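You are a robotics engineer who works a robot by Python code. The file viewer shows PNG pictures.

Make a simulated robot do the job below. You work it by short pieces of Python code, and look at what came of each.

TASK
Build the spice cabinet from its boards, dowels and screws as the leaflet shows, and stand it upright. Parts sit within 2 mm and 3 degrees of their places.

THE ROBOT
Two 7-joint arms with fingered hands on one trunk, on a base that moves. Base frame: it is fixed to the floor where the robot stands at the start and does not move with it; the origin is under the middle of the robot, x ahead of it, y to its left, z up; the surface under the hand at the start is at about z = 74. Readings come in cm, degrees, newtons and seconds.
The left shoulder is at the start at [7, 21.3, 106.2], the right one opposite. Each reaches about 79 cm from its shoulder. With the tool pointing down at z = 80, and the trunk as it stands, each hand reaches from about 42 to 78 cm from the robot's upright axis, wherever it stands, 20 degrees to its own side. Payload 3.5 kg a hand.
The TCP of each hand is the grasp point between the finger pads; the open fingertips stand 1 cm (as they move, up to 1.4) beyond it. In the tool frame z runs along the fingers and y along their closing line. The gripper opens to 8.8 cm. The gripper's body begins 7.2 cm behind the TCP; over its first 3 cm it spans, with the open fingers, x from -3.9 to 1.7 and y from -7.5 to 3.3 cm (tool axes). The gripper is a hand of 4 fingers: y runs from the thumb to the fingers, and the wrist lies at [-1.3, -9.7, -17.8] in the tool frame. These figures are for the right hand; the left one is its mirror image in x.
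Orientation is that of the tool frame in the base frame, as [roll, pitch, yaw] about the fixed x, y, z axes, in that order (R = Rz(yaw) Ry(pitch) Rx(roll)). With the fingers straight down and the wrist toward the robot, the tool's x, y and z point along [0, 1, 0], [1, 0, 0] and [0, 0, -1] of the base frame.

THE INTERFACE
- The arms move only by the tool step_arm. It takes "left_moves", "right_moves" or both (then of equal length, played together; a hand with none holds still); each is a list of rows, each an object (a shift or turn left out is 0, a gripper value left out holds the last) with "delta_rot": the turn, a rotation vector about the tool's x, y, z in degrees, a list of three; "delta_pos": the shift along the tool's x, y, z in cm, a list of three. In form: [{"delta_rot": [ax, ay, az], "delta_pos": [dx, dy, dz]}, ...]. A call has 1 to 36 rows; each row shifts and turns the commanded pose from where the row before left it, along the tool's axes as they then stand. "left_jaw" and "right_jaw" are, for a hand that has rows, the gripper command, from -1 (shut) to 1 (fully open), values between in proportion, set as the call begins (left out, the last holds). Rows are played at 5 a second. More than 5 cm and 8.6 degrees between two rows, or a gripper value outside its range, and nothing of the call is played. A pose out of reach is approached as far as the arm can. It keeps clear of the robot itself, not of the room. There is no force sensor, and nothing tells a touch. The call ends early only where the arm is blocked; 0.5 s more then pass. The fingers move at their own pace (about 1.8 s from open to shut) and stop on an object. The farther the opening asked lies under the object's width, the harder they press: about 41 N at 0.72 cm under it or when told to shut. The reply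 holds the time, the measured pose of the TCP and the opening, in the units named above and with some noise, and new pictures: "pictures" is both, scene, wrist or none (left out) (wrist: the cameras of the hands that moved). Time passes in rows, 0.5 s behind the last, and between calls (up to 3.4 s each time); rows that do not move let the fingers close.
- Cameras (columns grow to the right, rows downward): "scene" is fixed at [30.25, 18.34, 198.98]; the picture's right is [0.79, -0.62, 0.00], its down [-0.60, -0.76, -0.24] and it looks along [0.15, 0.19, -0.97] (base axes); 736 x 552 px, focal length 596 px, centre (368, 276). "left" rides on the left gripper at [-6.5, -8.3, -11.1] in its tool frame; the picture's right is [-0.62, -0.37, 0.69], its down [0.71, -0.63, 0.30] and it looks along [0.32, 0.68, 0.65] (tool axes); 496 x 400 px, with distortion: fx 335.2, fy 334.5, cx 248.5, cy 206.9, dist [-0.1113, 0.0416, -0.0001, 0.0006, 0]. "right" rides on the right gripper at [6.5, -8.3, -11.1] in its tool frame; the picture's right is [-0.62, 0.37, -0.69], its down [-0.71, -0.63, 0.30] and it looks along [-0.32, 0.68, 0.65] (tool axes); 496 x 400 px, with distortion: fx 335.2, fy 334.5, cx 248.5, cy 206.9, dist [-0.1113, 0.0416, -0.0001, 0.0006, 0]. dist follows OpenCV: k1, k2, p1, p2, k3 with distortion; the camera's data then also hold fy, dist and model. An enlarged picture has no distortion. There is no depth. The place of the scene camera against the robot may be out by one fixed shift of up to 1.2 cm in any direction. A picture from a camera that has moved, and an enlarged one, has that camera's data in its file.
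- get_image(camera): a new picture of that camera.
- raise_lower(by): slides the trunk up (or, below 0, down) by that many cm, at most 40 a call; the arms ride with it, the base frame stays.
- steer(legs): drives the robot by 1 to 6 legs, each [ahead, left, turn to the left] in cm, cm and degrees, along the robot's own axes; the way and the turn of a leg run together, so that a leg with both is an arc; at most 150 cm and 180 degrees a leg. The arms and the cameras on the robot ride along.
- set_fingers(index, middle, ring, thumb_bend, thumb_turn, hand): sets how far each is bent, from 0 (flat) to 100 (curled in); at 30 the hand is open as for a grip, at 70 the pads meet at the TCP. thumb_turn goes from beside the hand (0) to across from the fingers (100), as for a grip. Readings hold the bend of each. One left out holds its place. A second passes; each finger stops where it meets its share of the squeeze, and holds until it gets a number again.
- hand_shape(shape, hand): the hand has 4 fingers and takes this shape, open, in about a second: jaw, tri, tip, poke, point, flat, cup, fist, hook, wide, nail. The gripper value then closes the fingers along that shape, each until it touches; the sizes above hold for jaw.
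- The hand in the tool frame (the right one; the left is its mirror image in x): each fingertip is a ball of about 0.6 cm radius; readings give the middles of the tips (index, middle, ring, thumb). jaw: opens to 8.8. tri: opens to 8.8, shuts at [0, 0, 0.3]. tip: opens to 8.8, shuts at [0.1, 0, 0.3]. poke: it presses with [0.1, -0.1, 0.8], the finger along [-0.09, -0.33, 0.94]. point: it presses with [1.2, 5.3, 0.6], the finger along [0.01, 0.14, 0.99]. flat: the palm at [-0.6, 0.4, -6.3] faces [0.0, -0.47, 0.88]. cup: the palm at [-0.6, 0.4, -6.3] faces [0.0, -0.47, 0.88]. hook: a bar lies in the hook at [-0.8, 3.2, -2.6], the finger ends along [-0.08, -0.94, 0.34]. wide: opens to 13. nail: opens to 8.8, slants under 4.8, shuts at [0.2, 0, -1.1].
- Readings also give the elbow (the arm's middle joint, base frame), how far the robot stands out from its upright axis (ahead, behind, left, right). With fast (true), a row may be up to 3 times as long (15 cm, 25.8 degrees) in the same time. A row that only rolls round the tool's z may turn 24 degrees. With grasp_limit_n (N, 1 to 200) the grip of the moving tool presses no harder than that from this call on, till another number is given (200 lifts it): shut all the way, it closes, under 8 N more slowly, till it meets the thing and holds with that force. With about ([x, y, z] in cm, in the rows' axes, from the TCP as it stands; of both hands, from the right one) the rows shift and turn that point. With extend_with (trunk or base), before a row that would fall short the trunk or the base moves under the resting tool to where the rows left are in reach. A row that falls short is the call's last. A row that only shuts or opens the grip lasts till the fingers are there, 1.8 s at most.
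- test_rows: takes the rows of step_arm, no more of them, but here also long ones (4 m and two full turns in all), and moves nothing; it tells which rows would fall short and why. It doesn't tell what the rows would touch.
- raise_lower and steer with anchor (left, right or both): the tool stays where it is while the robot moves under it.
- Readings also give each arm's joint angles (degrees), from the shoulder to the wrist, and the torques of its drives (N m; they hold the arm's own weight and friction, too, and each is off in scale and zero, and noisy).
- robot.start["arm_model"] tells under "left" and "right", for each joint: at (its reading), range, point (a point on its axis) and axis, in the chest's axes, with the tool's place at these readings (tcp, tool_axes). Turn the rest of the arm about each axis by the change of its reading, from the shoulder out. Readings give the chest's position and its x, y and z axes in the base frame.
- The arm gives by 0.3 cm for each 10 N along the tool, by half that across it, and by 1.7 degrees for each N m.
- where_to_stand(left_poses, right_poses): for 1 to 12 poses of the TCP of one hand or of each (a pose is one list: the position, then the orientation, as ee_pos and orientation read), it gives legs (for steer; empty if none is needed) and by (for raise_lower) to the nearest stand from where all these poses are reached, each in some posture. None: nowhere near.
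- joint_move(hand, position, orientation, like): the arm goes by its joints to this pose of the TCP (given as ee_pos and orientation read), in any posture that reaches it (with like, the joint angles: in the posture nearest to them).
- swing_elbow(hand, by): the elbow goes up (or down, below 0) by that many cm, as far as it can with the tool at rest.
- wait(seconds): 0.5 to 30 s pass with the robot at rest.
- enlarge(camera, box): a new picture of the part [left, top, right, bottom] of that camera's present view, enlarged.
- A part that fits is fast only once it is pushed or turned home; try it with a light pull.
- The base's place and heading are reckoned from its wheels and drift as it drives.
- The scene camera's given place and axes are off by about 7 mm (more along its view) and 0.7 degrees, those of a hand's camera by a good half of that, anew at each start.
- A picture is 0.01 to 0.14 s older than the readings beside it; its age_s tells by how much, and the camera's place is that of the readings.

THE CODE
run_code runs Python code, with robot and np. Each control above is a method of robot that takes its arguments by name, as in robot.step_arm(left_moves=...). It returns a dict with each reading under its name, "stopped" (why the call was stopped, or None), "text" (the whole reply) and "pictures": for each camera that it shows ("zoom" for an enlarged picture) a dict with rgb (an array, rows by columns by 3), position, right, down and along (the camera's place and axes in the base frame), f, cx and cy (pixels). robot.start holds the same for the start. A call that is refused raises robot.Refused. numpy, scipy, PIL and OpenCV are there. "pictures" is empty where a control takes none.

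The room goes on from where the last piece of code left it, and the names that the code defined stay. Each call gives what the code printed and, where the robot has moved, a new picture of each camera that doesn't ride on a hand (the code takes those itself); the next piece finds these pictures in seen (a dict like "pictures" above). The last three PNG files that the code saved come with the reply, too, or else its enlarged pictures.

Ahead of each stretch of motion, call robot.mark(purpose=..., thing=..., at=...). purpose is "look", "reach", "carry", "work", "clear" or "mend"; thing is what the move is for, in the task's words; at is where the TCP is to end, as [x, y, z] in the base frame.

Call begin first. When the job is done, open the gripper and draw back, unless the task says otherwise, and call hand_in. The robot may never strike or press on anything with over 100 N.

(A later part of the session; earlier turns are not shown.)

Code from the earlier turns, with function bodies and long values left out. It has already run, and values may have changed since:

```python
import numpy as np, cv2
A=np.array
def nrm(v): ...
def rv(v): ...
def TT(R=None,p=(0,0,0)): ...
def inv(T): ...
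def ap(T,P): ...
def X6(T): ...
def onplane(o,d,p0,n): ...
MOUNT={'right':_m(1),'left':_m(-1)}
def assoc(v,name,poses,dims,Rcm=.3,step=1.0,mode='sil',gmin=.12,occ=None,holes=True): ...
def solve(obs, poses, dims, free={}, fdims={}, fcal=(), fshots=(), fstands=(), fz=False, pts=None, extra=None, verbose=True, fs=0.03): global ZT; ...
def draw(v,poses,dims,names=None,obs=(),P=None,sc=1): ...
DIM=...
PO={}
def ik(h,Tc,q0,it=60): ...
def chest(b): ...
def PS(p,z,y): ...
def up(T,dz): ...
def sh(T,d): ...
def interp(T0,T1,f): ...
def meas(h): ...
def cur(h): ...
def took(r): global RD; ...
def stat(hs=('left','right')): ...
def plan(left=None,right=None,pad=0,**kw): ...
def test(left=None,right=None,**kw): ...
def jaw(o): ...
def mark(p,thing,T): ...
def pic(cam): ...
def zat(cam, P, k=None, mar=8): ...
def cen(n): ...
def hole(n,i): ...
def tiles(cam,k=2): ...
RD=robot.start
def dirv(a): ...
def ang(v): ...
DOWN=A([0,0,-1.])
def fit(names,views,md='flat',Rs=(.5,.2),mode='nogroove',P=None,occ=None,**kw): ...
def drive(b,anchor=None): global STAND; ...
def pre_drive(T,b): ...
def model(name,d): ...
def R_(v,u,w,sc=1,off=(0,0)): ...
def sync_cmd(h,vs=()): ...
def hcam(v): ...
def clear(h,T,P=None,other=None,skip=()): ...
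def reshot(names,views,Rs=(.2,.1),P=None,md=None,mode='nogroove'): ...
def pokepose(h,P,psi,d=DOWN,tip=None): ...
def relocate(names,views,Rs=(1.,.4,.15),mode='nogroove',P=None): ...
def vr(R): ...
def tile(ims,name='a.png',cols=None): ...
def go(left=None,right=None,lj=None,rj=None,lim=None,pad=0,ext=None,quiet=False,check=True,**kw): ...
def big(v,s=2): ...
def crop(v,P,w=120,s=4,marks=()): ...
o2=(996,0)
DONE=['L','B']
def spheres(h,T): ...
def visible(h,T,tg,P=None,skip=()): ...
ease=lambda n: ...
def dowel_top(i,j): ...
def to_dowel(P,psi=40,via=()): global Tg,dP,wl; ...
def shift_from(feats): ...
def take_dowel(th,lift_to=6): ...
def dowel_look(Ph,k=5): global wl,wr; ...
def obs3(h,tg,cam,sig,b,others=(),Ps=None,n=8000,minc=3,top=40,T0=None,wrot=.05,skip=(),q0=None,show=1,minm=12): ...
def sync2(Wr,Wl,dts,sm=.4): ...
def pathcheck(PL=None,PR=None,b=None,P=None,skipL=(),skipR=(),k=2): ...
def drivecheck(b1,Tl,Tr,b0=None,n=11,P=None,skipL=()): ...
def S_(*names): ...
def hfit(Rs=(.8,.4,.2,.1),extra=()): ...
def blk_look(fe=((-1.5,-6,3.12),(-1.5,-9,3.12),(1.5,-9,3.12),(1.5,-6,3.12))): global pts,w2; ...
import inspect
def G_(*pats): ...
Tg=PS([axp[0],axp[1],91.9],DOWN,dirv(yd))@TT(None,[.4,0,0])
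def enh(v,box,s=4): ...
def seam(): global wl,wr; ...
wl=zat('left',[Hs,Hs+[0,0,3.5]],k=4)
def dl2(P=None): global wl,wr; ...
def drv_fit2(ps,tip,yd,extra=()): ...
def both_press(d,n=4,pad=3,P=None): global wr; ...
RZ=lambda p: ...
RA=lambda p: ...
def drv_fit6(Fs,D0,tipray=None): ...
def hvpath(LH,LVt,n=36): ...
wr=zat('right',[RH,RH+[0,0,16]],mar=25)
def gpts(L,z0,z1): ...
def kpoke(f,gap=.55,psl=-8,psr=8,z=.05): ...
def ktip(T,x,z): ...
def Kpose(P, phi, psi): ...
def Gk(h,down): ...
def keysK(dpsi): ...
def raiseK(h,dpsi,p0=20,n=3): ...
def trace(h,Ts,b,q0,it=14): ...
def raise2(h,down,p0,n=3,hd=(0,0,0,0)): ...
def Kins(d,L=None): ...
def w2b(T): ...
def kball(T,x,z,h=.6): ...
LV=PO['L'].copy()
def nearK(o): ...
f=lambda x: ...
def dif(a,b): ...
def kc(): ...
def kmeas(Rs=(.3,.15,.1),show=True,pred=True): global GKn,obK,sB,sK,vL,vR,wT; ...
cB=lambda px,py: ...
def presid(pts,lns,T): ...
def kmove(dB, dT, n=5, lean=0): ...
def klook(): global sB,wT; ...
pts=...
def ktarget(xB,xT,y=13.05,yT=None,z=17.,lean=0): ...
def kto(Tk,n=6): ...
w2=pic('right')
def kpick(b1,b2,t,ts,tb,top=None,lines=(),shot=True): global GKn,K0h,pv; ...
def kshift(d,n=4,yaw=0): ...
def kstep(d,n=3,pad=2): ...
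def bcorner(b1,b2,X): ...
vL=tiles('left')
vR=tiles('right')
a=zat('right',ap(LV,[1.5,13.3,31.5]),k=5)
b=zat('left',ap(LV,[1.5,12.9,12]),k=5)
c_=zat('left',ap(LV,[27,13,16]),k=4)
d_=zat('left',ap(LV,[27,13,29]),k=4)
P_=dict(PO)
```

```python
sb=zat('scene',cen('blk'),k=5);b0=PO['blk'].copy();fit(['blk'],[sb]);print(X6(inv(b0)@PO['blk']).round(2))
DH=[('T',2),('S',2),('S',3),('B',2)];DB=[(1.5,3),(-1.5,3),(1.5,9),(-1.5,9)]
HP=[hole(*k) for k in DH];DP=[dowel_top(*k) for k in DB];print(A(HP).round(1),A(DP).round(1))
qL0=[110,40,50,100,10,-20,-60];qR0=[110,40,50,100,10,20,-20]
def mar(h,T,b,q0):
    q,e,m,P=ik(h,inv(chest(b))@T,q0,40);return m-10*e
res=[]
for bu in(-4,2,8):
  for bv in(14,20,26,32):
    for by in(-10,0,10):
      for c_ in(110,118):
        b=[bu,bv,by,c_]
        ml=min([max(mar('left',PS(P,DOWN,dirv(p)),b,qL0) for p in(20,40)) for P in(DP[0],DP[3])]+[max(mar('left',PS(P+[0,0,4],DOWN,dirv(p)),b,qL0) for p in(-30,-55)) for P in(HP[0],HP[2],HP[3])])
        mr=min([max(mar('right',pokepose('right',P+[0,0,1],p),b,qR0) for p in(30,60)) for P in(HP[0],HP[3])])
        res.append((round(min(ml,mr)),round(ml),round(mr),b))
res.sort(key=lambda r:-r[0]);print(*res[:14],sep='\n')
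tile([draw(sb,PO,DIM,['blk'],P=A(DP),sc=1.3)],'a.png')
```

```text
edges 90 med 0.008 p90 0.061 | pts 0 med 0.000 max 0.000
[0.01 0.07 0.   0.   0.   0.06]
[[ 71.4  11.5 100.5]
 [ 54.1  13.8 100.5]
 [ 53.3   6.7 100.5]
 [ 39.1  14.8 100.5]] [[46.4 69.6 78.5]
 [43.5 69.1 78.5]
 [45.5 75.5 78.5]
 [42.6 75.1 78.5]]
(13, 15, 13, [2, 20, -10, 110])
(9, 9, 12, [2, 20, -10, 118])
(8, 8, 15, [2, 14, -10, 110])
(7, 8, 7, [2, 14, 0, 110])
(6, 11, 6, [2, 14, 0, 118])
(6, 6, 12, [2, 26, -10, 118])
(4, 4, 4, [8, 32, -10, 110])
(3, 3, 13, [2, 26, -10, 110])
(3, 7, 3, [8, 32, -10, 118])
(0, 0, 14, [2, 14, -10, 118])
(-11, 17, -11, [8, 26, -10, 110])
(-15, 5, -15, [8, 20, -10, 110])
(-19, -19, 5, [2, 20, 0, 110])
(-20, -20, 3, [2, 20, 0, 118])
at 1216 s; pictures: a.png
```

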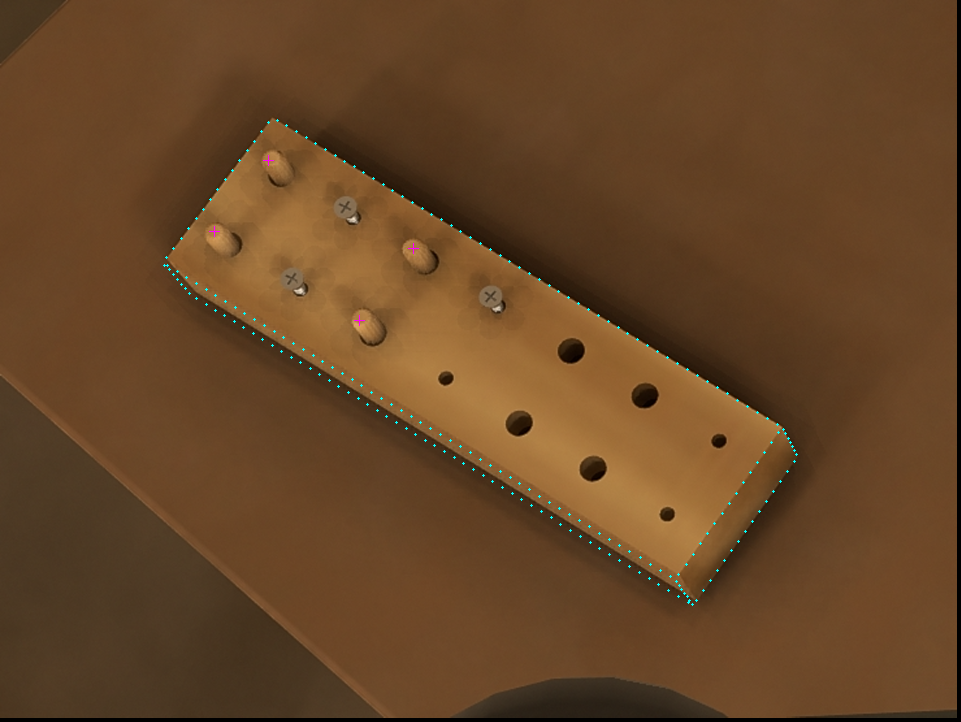

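```python
def tab(b):
    print(b)
    for nm,Ps,ps,fn in(('pick',DP,(0,20,40,60),lambda P,p:mar('left',PS(P,DOWN,dirv(p)),b,qL0)),('ins',HP,(-10,-30,-50,-70,-90),lambda P,p:mar('left',PS(P+[0,0,4],DOWN,dirv(p)),b,qL0)),('pressR',HP,(0,25,50,75,100),lambda P,p:mar('right',pokepose('right',P+[0,0,1],p),b,qR0)),('pressL',HP,(-10,-30,-50,-70,-90),lambda P,p:mar('left',pokepose('left',P+[0,0,1],p),b,qL0))):
        print(' ',nm,ps,[[round(fn(P,p)) for p in ps] for P in Ps])
for b in([4,21,-10,110],[5,22,-5,108],[4,24,-14,108],[5,20,0,110],[6,26,-8,106]): tab(b)
```

```text
[4, 21, -10, 110]
  pick (0, 20, 40, 60) [[33, 33, 30, 14], [29, 27, 24, 16], [34, 32, 36, 25], [29, 28, 31, 27]]
  ins (-10, -30, -50, -70, -90) [[10, 18, 21, 10, -20], [22, 27, 31, 37, 43], [17, 27, 32, 37, 35], [15, 12, 12, 15, 21]]
  pressR (0, 25, 50, 75, 100) [[31, 36, 30, -31, -69], [26, 27, 38, 48, 39], [19, 24, 37, 46, 36], [-45, -55, 3, 17, 33]]
  pressL (-10, -30, -50, -70, -90) [[33, 42, 43, 37, -14], [22, 22, 27, 37, 50], [20, 31, 33, 42, 48], [-19, -59, -47, 3, 14]]
[5, 22, -5, 108]
  pick (0, 20, 40, 60) [[35, 29, 24, 25], [30, 24, 21, 0], [38, 37, 31, 16], [33, 32, 30, 18]]
  ins (-10, -30, -50, -70, -90) [[-22, 7, 10, -10, -35], [22, 26, 32, 38, 38], [10, 20, 26, 29, 26], [14, 19, 18, 21, 27]]
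  pressR (0, 25, 50, 75, 100) [[38, 47, 43, -6, -51], [19, 21, 32, 46, 45], [13, 19, 32, 44, 38], [-81, -94, -29, 12, 27]]
  pressL (-10, -30, -50, -70, -90) [[25, 33, 34, 26, -26], [22, 27, 31, 41, 50], [15, 31, 39, 44, 39], [5, -17, -8, 8, 18]]
[4, 24, -14, 108]
  pick (0, 20, 40, 60) [[27, 25, 22, 9], [23, 19, 17, 12], [27, 26, 31, 23], [23, 23, 26, 25]]
  ins (-10, -30, -50, -70, -90) [[9, 18, 21, 11, -19], [21, 25, 29, 34, 40], [16, 25, 31, 37, 35], [13, 17, 16, 18, 24]]
  pressR (0, 25, 50, 75, 100) [[29, 32, 20, -46, -84], [27, 31, 43, 48, 34], [23, 29, 43, 46, 28], [-38, -31, 8, 22, 37]]
  pressL (-10, -30, -50, -70, -90) [[32, 42, 45, 39, -9], [20, 24, 27, 36, 49], [19, 29, 35, 43, 49], [4, -31, -30, 4, 14]]
[5, 20, 0, 110]
  pick (0, 20, 40, 60) [[42, 36, 32, 30], [36, 30, 28, 28], [45, 44, 37, 25], [42, 41, 36, 21]]
  ins (-10, -30, -50, -70, -90) [[-52, 3, 2, -24, -45], [22, 29, 35, 38, 35], [9, 18, 24, 26, 23], [16, 17, 17, 21, 27]]
  pressR (0, 25, 50, 75, 100) [[37, 50, 50, 24, -36], [15, 16, 26, 42, 46], [8, 13, 26, 42, 42], [-99, -129, -69, 7, 21]]
  pressL (-10, -30, -50, -70, -90) [[22, 29, 29, 15, -35], [24, 28, 33, 43, 45], [14, 30, 39, 40, 35], [3, -23, -6, 9, 20]]
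[6, 26, -8, 106]
  pick (0, 20, 40, 60) [[24, 18, 16, 15], [18, 13, 10, -26], [30, 28, 24, 9], [25, 22, 19, 13]]
  ins (-10, -30, -50, -70, -90) [[-45, 4, 8, -11, -34], [19, 25, 30, 35, 36], [5, 15, 22, 25, 23], [13, 17, 23, 26, 31]]
  pressR (0, 25, 50, 75, 100) [[39, 48, 42, -11, -56], [18, 22, 34, 45, 39], [15, 22, 36, 43, 31], [-94, -86, -11, 14, 29]]
  pressL (-10, -30, -50, -70, -90) [[21, 31, 33, 27, -22], [20, 29, 32, 41, 49], [11, 27, 38, 41, 38], [9, 5, 4, 10, 19]]
at 1216 s; pictures: none, as the robot has not moved
```

```python
S_('visible','_sph0')
bD=[4,21.5,-11,110];PSI=[-45,-55,-55,-75];PSR=[35,62,62,95]
TH=[PS(P+[0,0,3.6],DOWN,dirv(p))@TT(None,[0,-.2,0]) for P,p in zip(HP,PSI)]
TPR=[pokepose('right',P+[0,0,3.4],p) for P,p in zip(HP,PSR)]
TRO=[]
for i in range(4):
    az=[-105,-100,-100,-85][i]
    T=obs3('right',A([HP[i],HP[i]+[0,0,3.5]]),HP[i]+dirv(az)*14+[0,0,8.5],A([2.5,2.5,2]),bD,others=[TH[i],up(TH[i],4)],T0=TPR[i],minc=2,wrot=.06,skip=(DH[i][0],),q0=qR0,minm=15);TRO.append(T)
    print('cam-hole',((T@MOUNT['right'])[:3,3]-HP[i]).round(1),'left cam',((TH[i]@MOUNT['left'])[:3,3]-HP[i]).round(1))
```

```text
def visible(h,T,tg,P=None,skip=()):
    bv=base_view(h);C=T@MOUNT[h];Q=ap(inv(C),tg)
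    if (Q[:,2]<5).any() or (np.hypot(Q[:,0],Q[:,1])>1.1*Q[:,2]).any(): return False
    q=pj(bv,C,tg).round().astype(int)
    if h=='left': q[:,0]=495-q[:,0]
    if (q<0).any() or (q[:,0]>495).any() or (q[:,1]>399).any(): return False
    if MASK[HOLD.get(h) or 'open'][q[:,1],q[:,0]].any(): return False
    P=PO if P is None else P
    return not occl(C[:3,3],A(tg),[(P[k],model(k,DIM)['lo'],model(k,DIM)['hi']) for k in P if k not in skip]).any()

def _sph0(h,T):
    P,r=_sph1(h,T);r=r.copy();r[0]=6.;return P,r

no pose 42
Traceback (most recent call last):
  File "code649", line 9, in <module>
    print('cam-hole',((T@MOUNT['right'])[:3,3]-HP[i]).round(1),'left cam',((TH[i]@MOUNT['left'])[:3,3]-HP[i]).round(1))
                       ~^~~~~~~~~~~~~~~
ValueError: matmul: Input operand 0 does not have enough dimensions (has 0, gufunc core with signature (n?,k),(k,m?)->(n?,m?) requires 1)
at 1216 s; pictures: none, as the robot has not moved
```

```python
def losclear(C,P,h,T,skip=1.2):
    c,r=spheres(h,T);d=nrm(C-P);t=np.clip((c-P)@d,0,np.linalg.norm(C-P));return (np.linalg.norm(c-P-t[:,None]*d,axis=1)-r).min()
def watch(i,b,show=True):
    H=HP[i];cl=(TH[i]@MOUNT['left'])[:3,3]-H;out=[]
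    for p in range(PSR[i]-30,PSR[i]+31,15):
      for tx,ty in((0,0),(15,0),(0,-15),(0,15),(15,15),(15,-15),(30,0)):
        R0=pokepose('right',H,p)@TT(rv([-tx,ty,0]))
        for dx in(7,9,11,13):
          for dy in(0,3,6,9):
            for dz in(-4,-1,2,5):
                T=TT(R0[:3,:3],H+[0,0,dz]-dx*dirv(p+90)-dy*dirv(p));c=(T@MOUNT['right'])[:3,3]-H
                sep=abs((ang(c)-ang(cl)+180)%360-180);el=np.degrees(np.arcsin(c[2]/np.linalg.norm(c)))
                if sep<55 or el<25: continue
                s=.5*np.linalg.norm(c)+.08*abs(sep-85)+.1*abs(el-38)+.05*np.hypot(tx,ty)+.03*abs(p-PSR[i])+.15*np.linalg.norm(T[:3,3]-TPR[i][:3,3])
                out.append((s,len(out),T,sep,el))
    out.sort(key=lambda x:x[0]);k=0
    for s,_,T,sep,el in out:
        if not visible('right',T,A([H,H+[0,0,3]]),PO,(DH[i][0],)): continue
        if clear('right',T)<1.5 or min(clear('right',T,other=o) for o in(TH[i],up(TH[i],4)))<1: continue
        m=mar('right',T,b,qR0);k+=1
        if m<14: continue
        C_w=(T@MOUNT['right'])[:3,3]
        print(i,k,'TCP-hole',(T[:3,3]-H).round(1),'cam',(C_w-H).round(1),'sep %.0f el %.0f mar %.0f'%(sep,el,m),'rot %.0f'%np.linalg.norm(vr(T[:3,:3]@TPR[i][:3,:3].T)),'los %.1f'%losclear(C_w,H,'left',TH[i]),'psi %.0f'%ang(T[:3,1]));return T
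    print(i,'none',k)
TRO=[watch(i,bD) for i in range(4)]
```

```text
0 10 TCP-hole [  3.9 -10.7   2. ] cam [ -8.8 -13.   10.3] sep 63 el 33 mar 22 rot 0 los 4.0 psi 35
1 1 TCP-hole [ 6.  -9.7  5. ] cam [ -5.9 -14.6  13.3] sep 85 el 40 mar 47 rot 15 los 2.8 psi 47
2 1 TCP-hole [ 9.7 -5.2  2. ] cam [ -0.6 -12.9  10.3] sep 105 el 38 mar 49 rot 0 los 1.8 psi 62
3 1 TCP-hole [10.8 -1.9  2. ] cam [  3.5 -12.5  10.3] sep 143 el 38 mar 47 rot 15 los -1.0 psi 80
at 1216 s; pictures: none, as the robot has not moved
```

```python
src=inspect.getsource(watch) if False else None
def watch(i,b,show=True,ps=None):
    H=HP[i];cl=(TH[i]@MOUNT['left'])[:3,3]-H;out=[]
    for p in ps or range(PSR[i]-30,PSR[i]+31,15):
      for tx,ty in((0,0),(15,0),(0,-15),(0,15),(15,15),(15,-15),(30,0),(-15,0),(0,30),(0,-30)):
        R0=pokepose('right',H,p)@TT(rv([-tx,ty,0]))
        for dx in(5,7,9,11,13):
          for dy in(-3,0,3,6,9):
            for dz in(-4,-1,2,5):
                T=TT(R0[:3,:3],H+[0,0,dz]-dx*dirv(p+90)-dy*dirv(p));c=(T@MOUNT['right'])[:3,3]-H
                sep=abs((ang(c)-ang(cl)+180)%360-180);el=np.degrees(np.arcsin(c[2]/np.linalg.norm(c)))
                if not 55<sep<125 or el<22: continue
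                s=.5*np.linalg.norm(c)+.08*abs(sep-85)+.1*abs(el-38)+.05*np.hypot(tx,ty)+.03*abs(p-PSR[i])+.15*np.linalg.norm(T[:3,3]-TPR[i][:3,3])
                out.append((s,len(out),T,sep,el))
    out.sort(key=lambda x:x[0]);k=0
    for s,_,T,sep,el in out:
        C_w=(T@MOUNT['right'])[:3,3]
        if losclear(C_w,H,'left',TH[i])<.8 or not visible('right',T,A([H,H+[0,0,3]]),PO,(DH[i][0],)): continue
        if clear('right',T)<1.5 or min(clear('right',T,other=o) for o in(TH[i],up(TH[i],4)))<1: continue
        m=mar('right',T,b,qR0);k+=1
        if k>150: break
        if m<14: continue
        print(i,k,'s %.1f'%s,'TCP-hole',(T[:3,3]-H).round(1),'cam',(C_w-H).round(1),'sep %.0f el %.0f mar %.0f'%(sep,el,m),'rot %.0f'%np.linalg.norm(vr(T[:3,:3]@TPR[i][:3,:3].T)),'los %.1f'%losclear(C_w,H,'left',TH[i]),'psi %.0f'%ang(T[:3,1]));return T
    print(i,'none',k)
for p in(-15,-35,-55,-75,-90):
    TH[3]=PS(HP[3]+[0,0,3.6],DOWN,dirv(p))@TT(None,[0,-.2,0]);q,e,m,P=ik('left',inv(chest(bD))@TH[3],qL0,40);print(p,round(m),q.round(0));watch(3,bD,ps=range(50,126,15))
```

```text
-15 14 [151.  10.  80. 130.  69. -13.  28.]
3 1 s 10.6 TCP-hole [10.8 -1.9  2. ] cam [  3.5 -12.5  10.3] sep 83 el 38 mar 47 rot 15 los 3.0 psi 80
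-35 11 [144.  20.  83. 133.  64.  -8.   6.]
3 1 s 11.9 TCP-hole [10.8 -1.9  2. ] cam [  3.5 -12.5  10.3] sep 103 el 38 mar 47 rot 15 los 1.9 psi 80
-55 12 [136.  30.  86. 132.  59.  -8. -20.]
3 1 s 13.2 TCP-hole [ 6.5 -9.4  2. ] cam [ -5.2 -14.8  10.3] sep 88 el 33 mar 20 rot 45 los 3.0 psi 50
-75 16 [129.  35.  88. 128.  53. -15. -45.]
3 1 s 14.8 TCP-hole [ 6.5 -9.4  2. ] cam [ -5.2 -14.8  10.3] sep 108 el 33 mar 20 rot 45 los 1.8 psi 50
-90 20 [127.  36.  86. 124.  48. -23. -62.]
3 2 s 17.5 TCP-hole [  4.6 -11.7   2. ] cam [ -7.1 -17.1  10.3] sep 120 el 29 mar 17 rot 45 los 1.3 psi 50
at 1216 s; pictures: none, as the robot has not moved
```

```python
sync_cmd('left',vL);sync_cmd('right',vR);T0l=cur('left');T0r=cur('right')
TD=[PS(P+[0,0,-.2],DOWN,dirv(30)) for P in DP]
TLp=pre_drive(sh(TD[0],[0,-6,14]),bD);TRp_=pre_drive(sh(TRO[0],[0,-3,4]),bD);print(TLp[:3,3],TRp_[:3,3])
Wl=[up(T0l,2.5),up(interp(T0l,TLp,.25),6.5),up(interp(T0l,TLp,.55),6),up(interp(T0l,TLp,.85),2),TLp]
Wr=[sh(T0r,[0,-1.5,1.5]),sh(interp(T0r,TRp_,.3),[0,-2,0]),interp(T0r,TRp_,.6),interp(T0r,TRp_,.9),TRp_]
PR,PL=sync2(Wr,Wl,[.4,.6,.7,.7,.4]);pathcheck(PL,PR,k=2);test(left=PL,right=PR);print(drivecheck(bD,TLp,TRp_))
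```

```text
[39.14967215 49.55433327 92.25455114] [ 79.94492858  -9.62527808 106.48455114]
margin L [44, 45, 39, 31, 25, 17, 8, -24, -4, 5, 8, 9]
margin R [34, 33, 34, 39, 45, 52, 56, 52, 46, 34, 7, 4]
world L [2, 3, 4, 5, 5, 5, 10, 13, 13, 15, 15, 14]
world R [2, 3, 5, 7, 8, 8, 9, 10, 12, 13, 14, 15]
pair [6, 7, 8, 12, 18, 25, 34, 42, 47, 50, 48, 48]
22 rows: right hand would fall short: row 21 (row 21: the arm is stretched; short by 0.5 cm and 1.0 degrees; the last pose is in reach with the trunk moved by 10.0 cm; with extend_with the robot looks for a place from which the rows are in reach)
left fingertips at the last pose, as now bent (base frame): [[31.2, 56.1, 91.9], [30.1, 57.0, 91.8], [29.1, 58.0, 92.1], [28.5, 53.5, 91.9]]
right fingertips at the last pose, as now bent (base frame): [[81.2, 6.6, 107.5], [82.4, 5.8, 107.3], [83.5, 5.1, 107.6], [77.4, 0.4, 104.9]]
[[14 14 14 14 14 14 14 14 14 14 14]
 [15 14 13 12 11 10  9  9  8  7  6]
 [ 5  5  5  5  4  4  4  4  4  4  4]]
6.441461927382179
at 1216 s; pictures: scene
```

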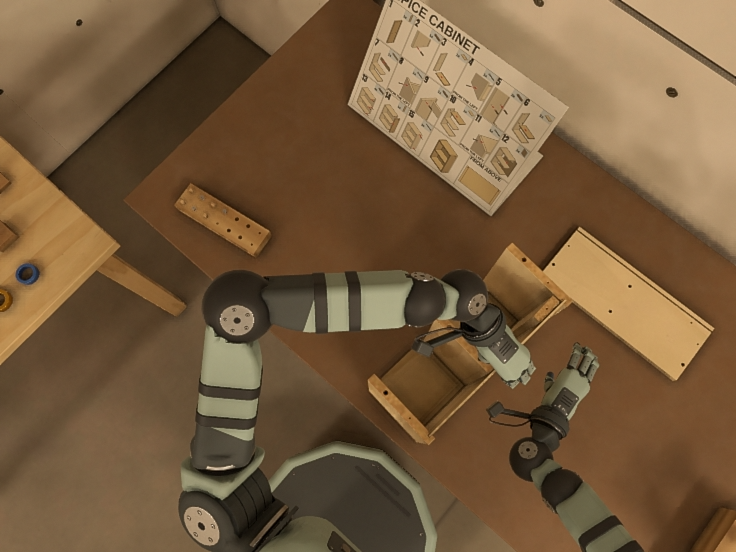

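```python
TLp=pre_drive(sh(TD[0],[3,-3,14]),bD);TRp_=pre_drive(sh(TRO[0],[-6,-5,4]),bD)
Wl=[up(T0l,2.5),sh(interp(T0l,TLp,.25),[3,0,6.5]),sh(interp(T0l,TLp,.55),[6,0,6]),sh(interp(T0l,TLp,.85),[3,0,2]),TLp]
Wr=[sh(T0r,[0,-1.5,1.5]),sh(interp(T0r,TRp_,.3),[0,-2,0]),interp(T0r,TRp_,.6),interp(T0r,TRp_,.9),TRp_]
PR,PL=sync2(Wr,Wl,[.4,.6,.7,.7,.4]);pathcheck(PL,PR,k=2);assert drivecheck(bD,TLp,TRp_)>4
mark('reach','dowel',TD[0])
go(left=PL,right=PR,rj=-1,lim=40)
took(robot.hand_shape(shape='tri',hand='left'));took(robot.hand_shape(shape='poke',hand='right'))
drive(bD[:3])
s=hfit(Rs=(.3,.15,.1));LV=PO['L'].copy()
vL=tiles('left');vR=tiles('right');ob=relocate(['blk','T','S','K','R'],vL+vR,mode='sil');sync_cmd('left',vL);sync_cmd('right',vR);stat()
tile([big(draw(pic('left'),PO,DIM)),big(draw(pic('right'),PO,DIM))],'a.png')
```

```text
margin L [44, 44, 39, 32, 27, 22, 16, 9, -11, 3, 8, 9]
margin R [34, 33, 33, 35, 39, 45, 51, 57, 56, 54, 51, 50]
world L [2, 3, 4, 5, 5, 7, 12, 14, 15, 18, 15, 14]
world R [2, 3, 5, 8, 9, 9, 9, 10, 11, 13, 14, 14]
pair [6, 7, 9, 14, 20, 28, 36, 41, 47, 53, 53, 53]
[[14 14 14 14 14 14 14 14 14 15 15]
 [14 13 12 11 11 10  9  9  8  8  7]
 [ 5  5  5  5  4  4  4  4  4  4  4]]
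left t 1224 p [41.38 52.85 91.9 ] dp [-0.15 -0.22 -0.35] dr [-0.16 -0.27 -0.1 ] open 2.52 q [146, 13, -60, 122, -30, 11, -4] elb [ 30.  31. 133.]
right t 1224 p [ 74.49 -12.72 106.35] dp [ 0.06  0.   -0.13] dr [-0.29  0.04 -0.09] open 0.0 q [120, 26, 48, 56, 7, -41, -61] elb [ 37. -32. 122.]
base [  4.   22.  -10.9 110.2]
cab moved [ 0.    0.09 -0.02  0.15  0.    0.  ] origin [38.69 18.29 73.98]
edges 277 med 0.017 p90 0.052 | pts 5 med 0.015 max 0.053
stand 24 shift at work [ 0.01 -0.05 -0.  ] yaw 0.07 [0.06 0.05 0.06]
left t 1228 p [49.27 67.16 91.89] dp [ 0.04  0.11 -0.07] dr [ 0.08  0.01 -0.02] open 8.7 q [146, 13, -60, 122, -30, 11, -4] elb [ 33.  47. 133.]
right t 1228 p [ 69.39  -3.6  106.35] dp [ 0.02  0.06 -0.  ] dr [-0.08 -0.06 -0.01] open 0.0 q [120, 26, 48, 56, 7, -41, -61] elb [ 29. -16. 122.]
at 1228 s; pictures: scene, a.png
```

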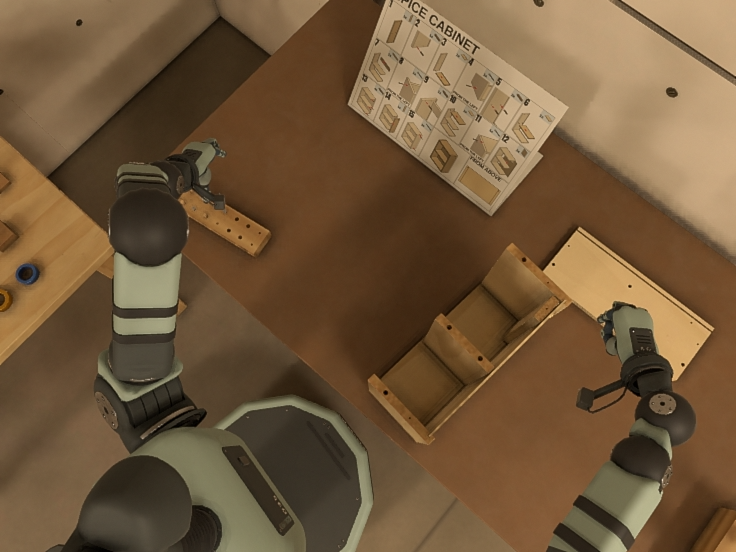

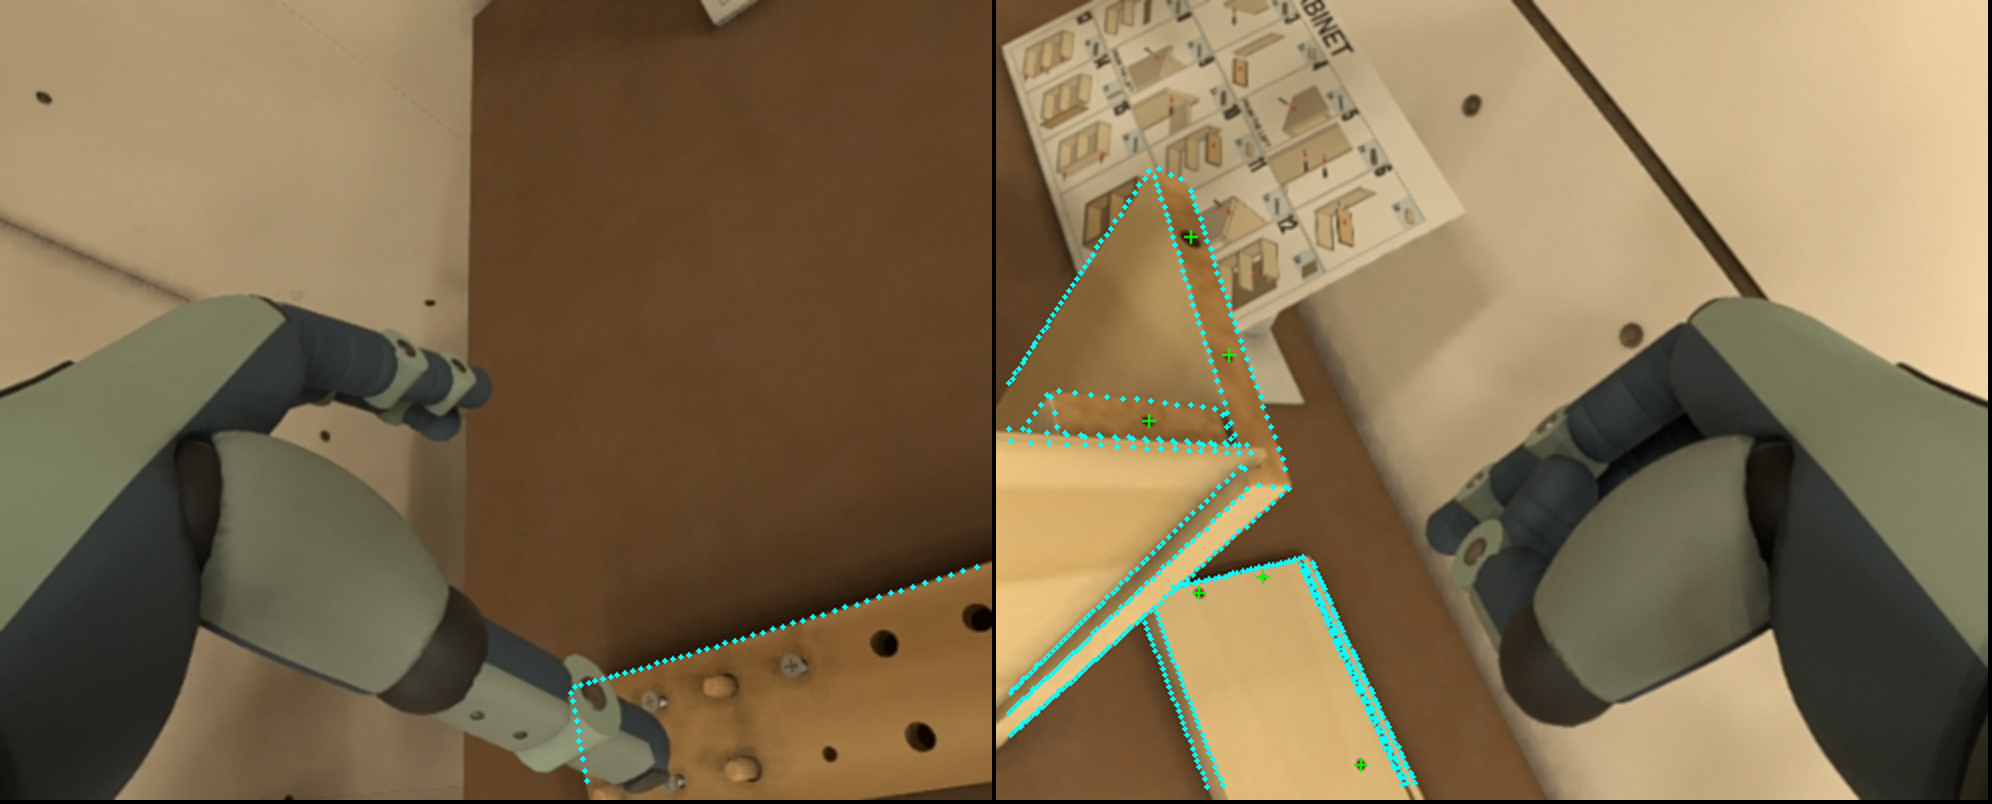

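```python
HP=[hole(*k) for k in DH];DP=[dowel_top(*k) for k in DB]
def to_dowel(P,psi=30,via=(),right=None,**kw):
    global wl,dP,Tg
    dP=P;Tg=PS(P+[0,0,-.2],DOWN,dirv(psi));mark('reach','dowel',Tg)
    go(left=list(via)+[up(Tg,7),(up(Tg,1.9),8)],right=right,lj=jaw(1.6),**kw)
    wl=zat('left',[P,P+[0,0,2]],k=5)
to_dowel(DP[0])
blk_look(fe=((-1.5,0,3.12),(-1.5,-3,3.12),(1.5,-3,3.12),(1.5,-6,3.12)))
```

```text
left t 1231 p [46.45 69.53 80.05] dp [ 0.01 -0.06 -0.1 ] dr [0.12 0.19 0.19] open 1.47 q [132, 32, -53, 118, -30, 27, -12] elb [ 37.  55. 125.]
at 1231 s; pictures: scene, a.png
```

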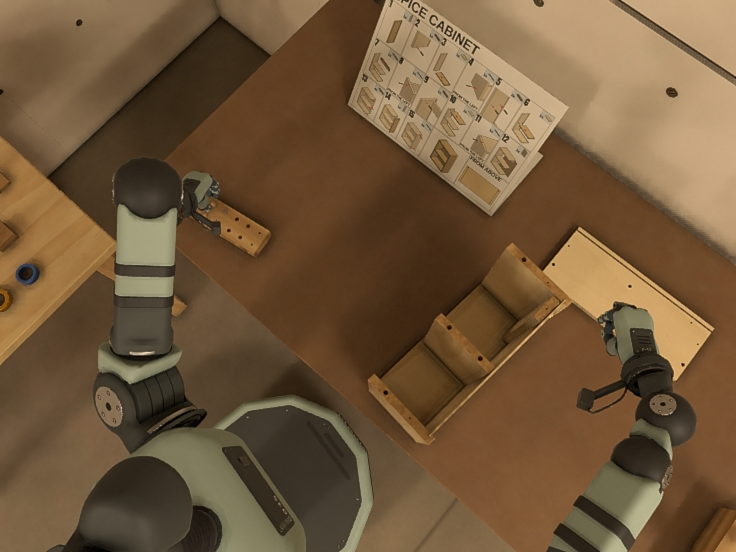

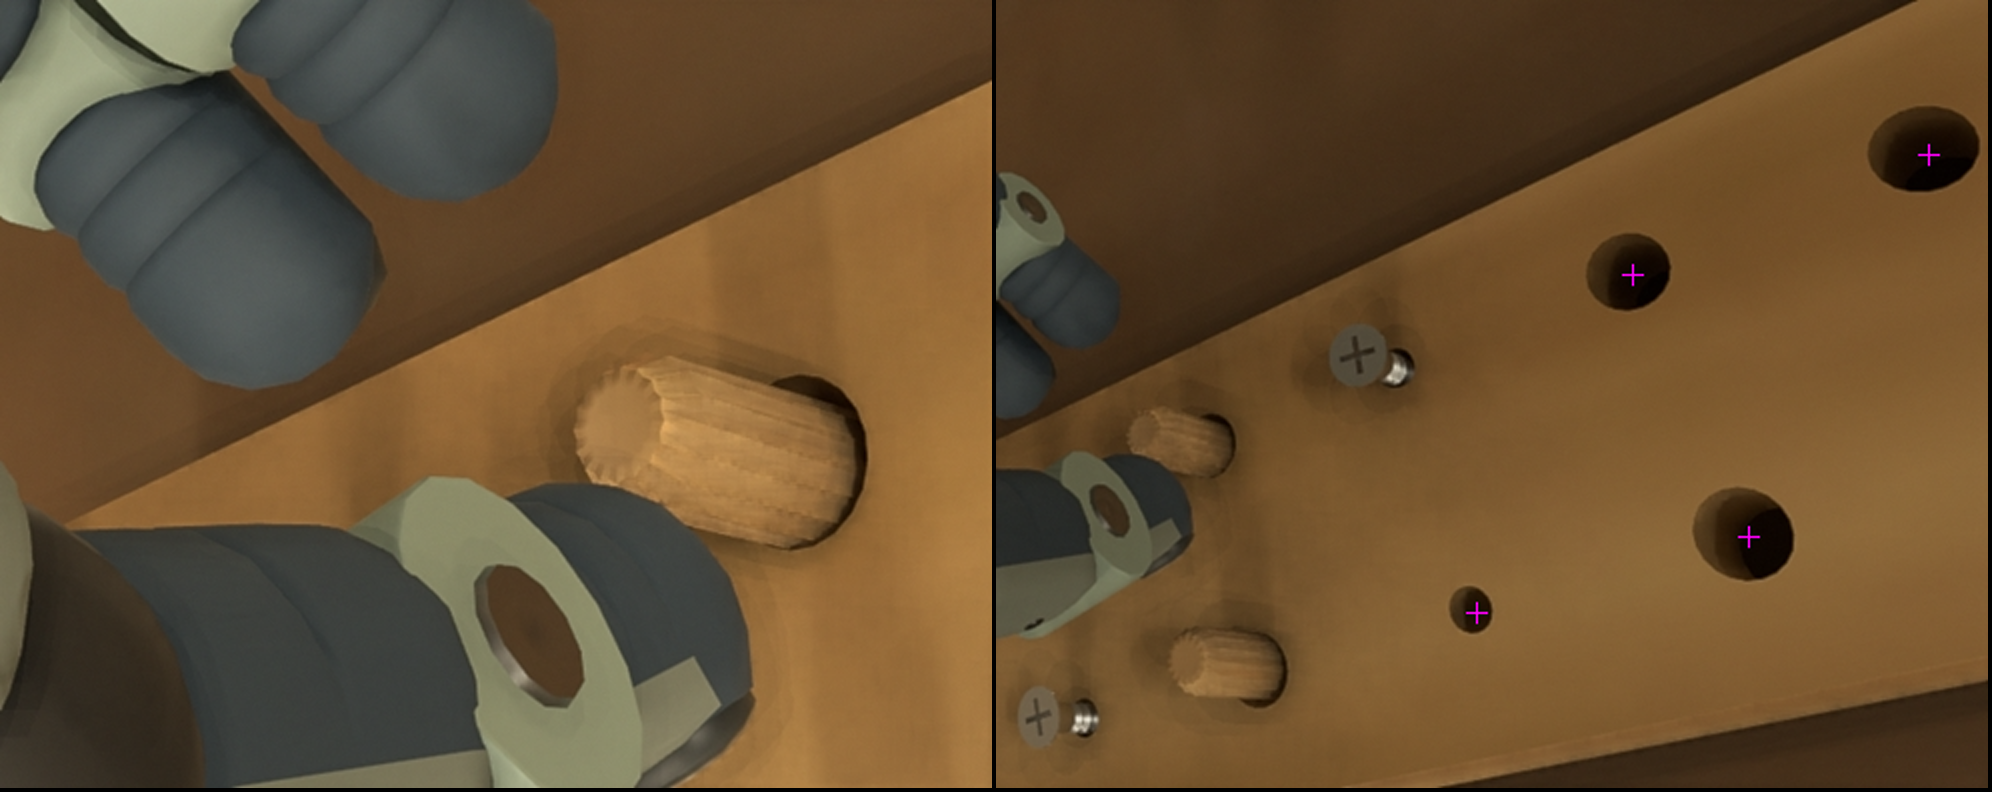

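```python
def grab(picks,tp):
    t,e=shift_from([(R_(w2,*p,2,o2),P) for p,P in zip(picks,pts)]);print(t.round(2),e)
    top=onplane(*R_(wl,*tp,2),[0,0,78.48+t[2]],[0,0,1]);th=ap(inv(hcam(wl)),top);print(th.round(2))
    assert abs(th[0])<.5 and abs(th[1])<.5 and 1.2<th[2]<2.1
    T2=take_dowel(th);mark('carry','dowel',up(T2,5))
    go(left=[(up(T2,2.2),4),(up(T2,4),8)])
    w1=zat('left',ap(meas('left'),[[0,0,0],[0,0,4]]),k=4);tile([big(w1)],'a.png');print(RD['left_fingertips'],RD['left_bend'])
grab([(1470,609),(1743,534),(1628,271),(1923,149)],(620,425))
```

```text
[0.02 0.01 0.12] [0.004, 0.007, 0.002, 0.004]
[0.1  0.09 1.57]
left open 0.28 [[-0.68, 0.75, 0.33], [0.74, 0.57, 0.27], [2.08, -0.55, -5.02], [-0.02, -0.72, 0.14]] [69.0, 70.0, 98.0, 69.0, 100.0]
left t 1236 p [46.22 69.62 82.35] dp [-0.24 -0.1  -0.03] dr [0.12 0.19 0.19] open 0.33 q [135, 29, -56, 119, -31, 24, -13] elb [ 36.  54. 126.]
[[-0.68, 0.75, 0.33], [0.75, 0.6, 0.18], [2.08, -0.55, -5.02], [-0.02, -0.72, 0.14]] [69.0, 70.0, 98.0, 69.0, 100.0]
at 1236 s; pictures: scene, a.png
```

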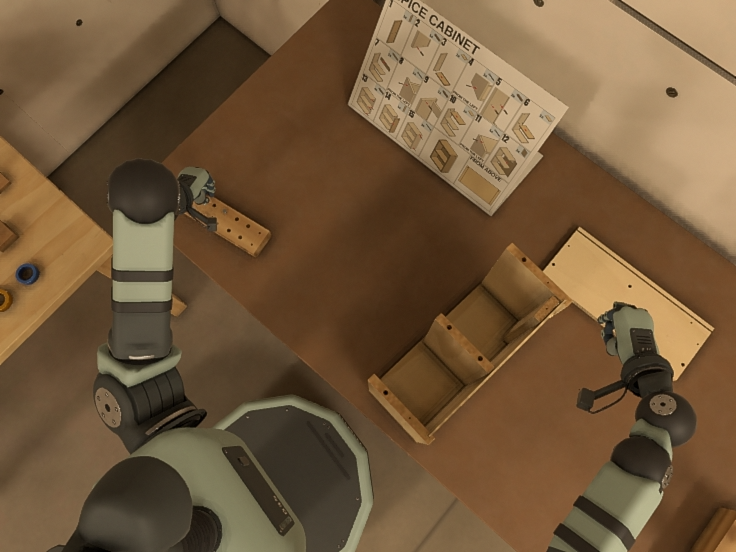

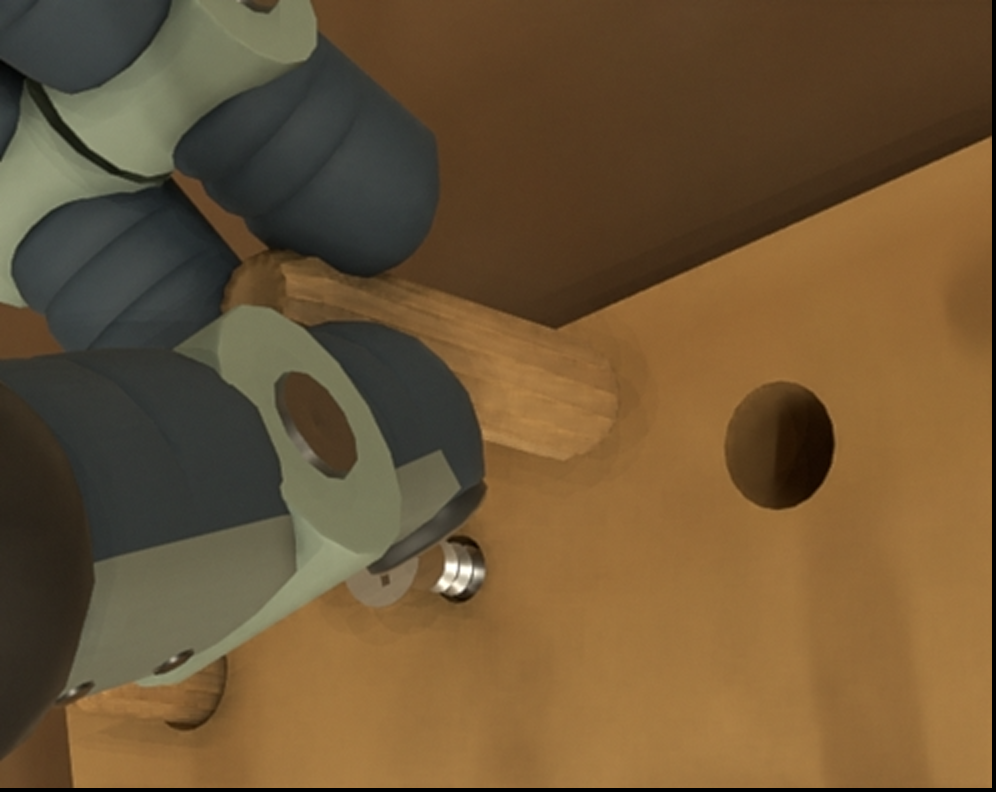

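```python
TH=[PS(P+[0,0,3.8],DOWN,dirv(p))@TT(None,[0,-.2,0]) for P,p in zip(HP,PSI)]
def carry_plan(i,bul=(4,5)):
    Th=TH[i];T0=cur('left');at=lambda f_,du,z:TT(interp(T0,Th,f_)[:3,:3],[*(interp(T0,Th,f_)[:2,3]+[du,0]),z])
    W=[at(.15,bul[0]*.6,93),at(.45,bul[0],105),at(.75,bul[1],109),up(Th,3.5),(Th,8)]
    PL=A(plan(left=W,v=24)['left']);PR=A([interp(cur('right'),TRO[i],f_) for f_ in ease(len(PL))])
    pathcheck(PL,PR,skipL=(DH[i][0],));test(left=PL,right=PR);return PL,PR
PL,PR=carry_plan(0,(2,1))
```

```text
margin L [25, 21, 19, 14, 11, 12, 31, 35, 21, 21, 21]
margin R [49, 49, 47, 46, 43, 41, 36, 31, 26, 23, 23]
world L [5, 11, 17, 22, 24, 21, 15, 13, 9, 7, 7]
world R [7, 7, 7, 6, 5, 4, 3, 3, 2, 2, 2]
pair [42, 40, 36, 35, 34, 30, 22, 11, 5, 3, 3]
20 rows: every row is in reach
left fingertips at the last pose, as now bent (base frame): [[67.7, 21.9, 103.8], [68.4, 23.1, 103.9], [68.4, 24.9, 109.1], [67.0, 23.3, 103.9]]
right fingertips at the last pose, as now bent (base frame): [[73.1, 12.9, 102.4], [72.9, 10.7, 106.0], [73.5, 9.5, 106.6], [72.1, 11.8, 105.8]]
at 1236 s; pictures: scene
```

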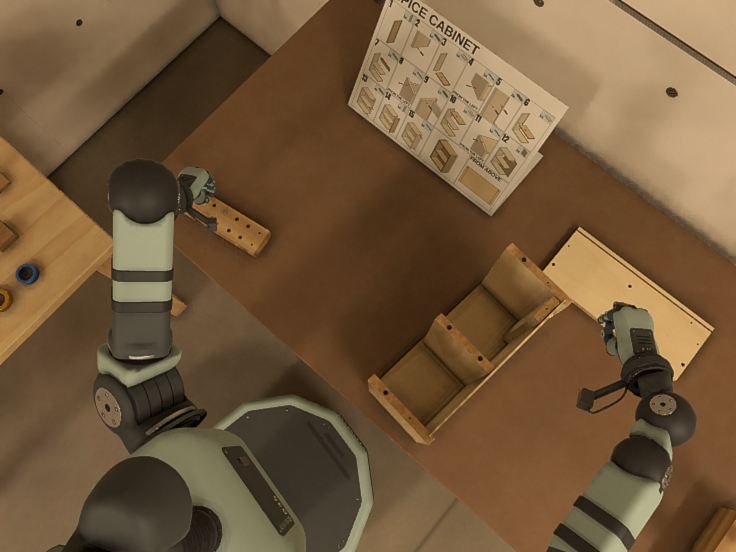

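```python
Ph=HP[0];mark('carry','dowel (top board)',TH[0])
go(left=PL,right=PR);dowel_look(Ph);print(RD['left_fingertips'])
```

```text
left t 1241 p [ 71.28  11.64 104.07] dp [ 0.    0.02 -0.21] dr [-0.   -0.    0.19] open 0.33 q [123, -12, -10, 40, -39, -39, 12] elb [ 39.  31. 124.]
right t 1241 p [ 75.57   0.56 102.59] dp [ 0.29 -0.19  0.11] dr [-0.14  0.08  0.09] open 0.0 q [102, 5, 48, 16, 3, -53, -57] elb [ 35.  -6. 114.]
[[-0.68, 0.75, 0.33], [0.75, 0.6, 0.18], [2.15, -0.5, -5.01], [-0.02, -0.72, 0.14]]
at 1241 s; pictures: scene, a.png
```

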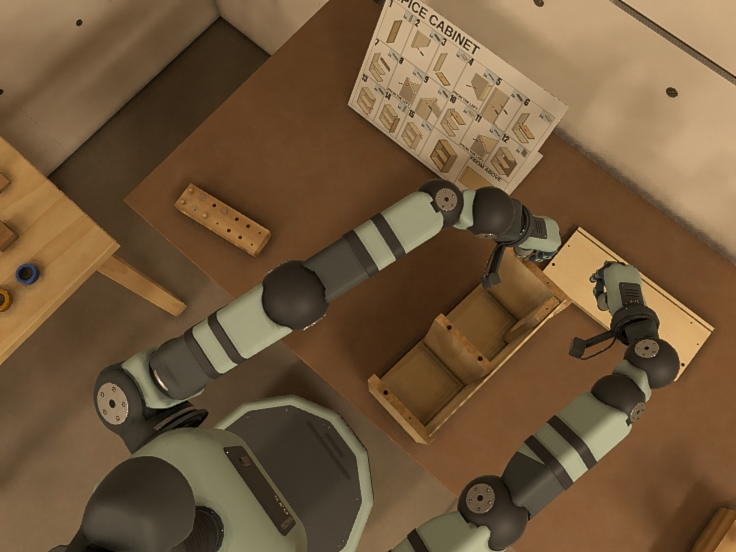

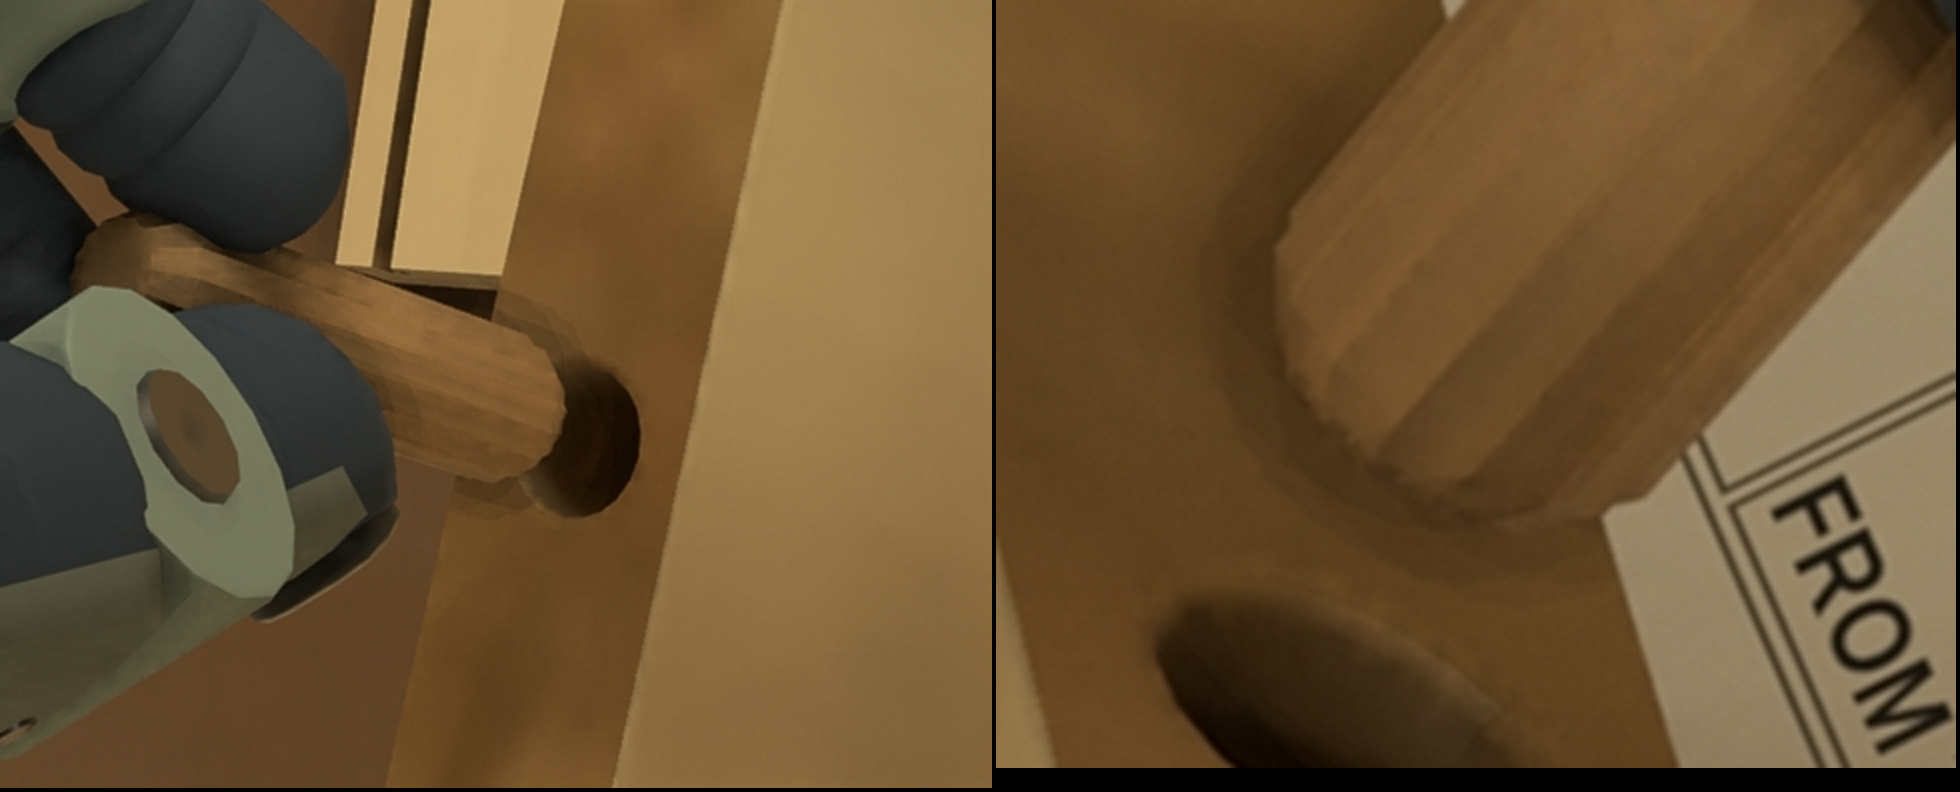

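```python
def dowel_look(Ph,k=5):
    global wl,wr
    tipw=ap(meas('left'),[0,.2,1.8]);wl=zat('left',[tipw,Ph],k=k);wr=zat('right',[tipw,Ph],k=6)
    tile([big(wl),crop(wr,(tipw+Ph)/2,w=240,s=2)],'a.png')
dowel_look(Ph)
```

```text
at 1241 s; pictures: a.png
```

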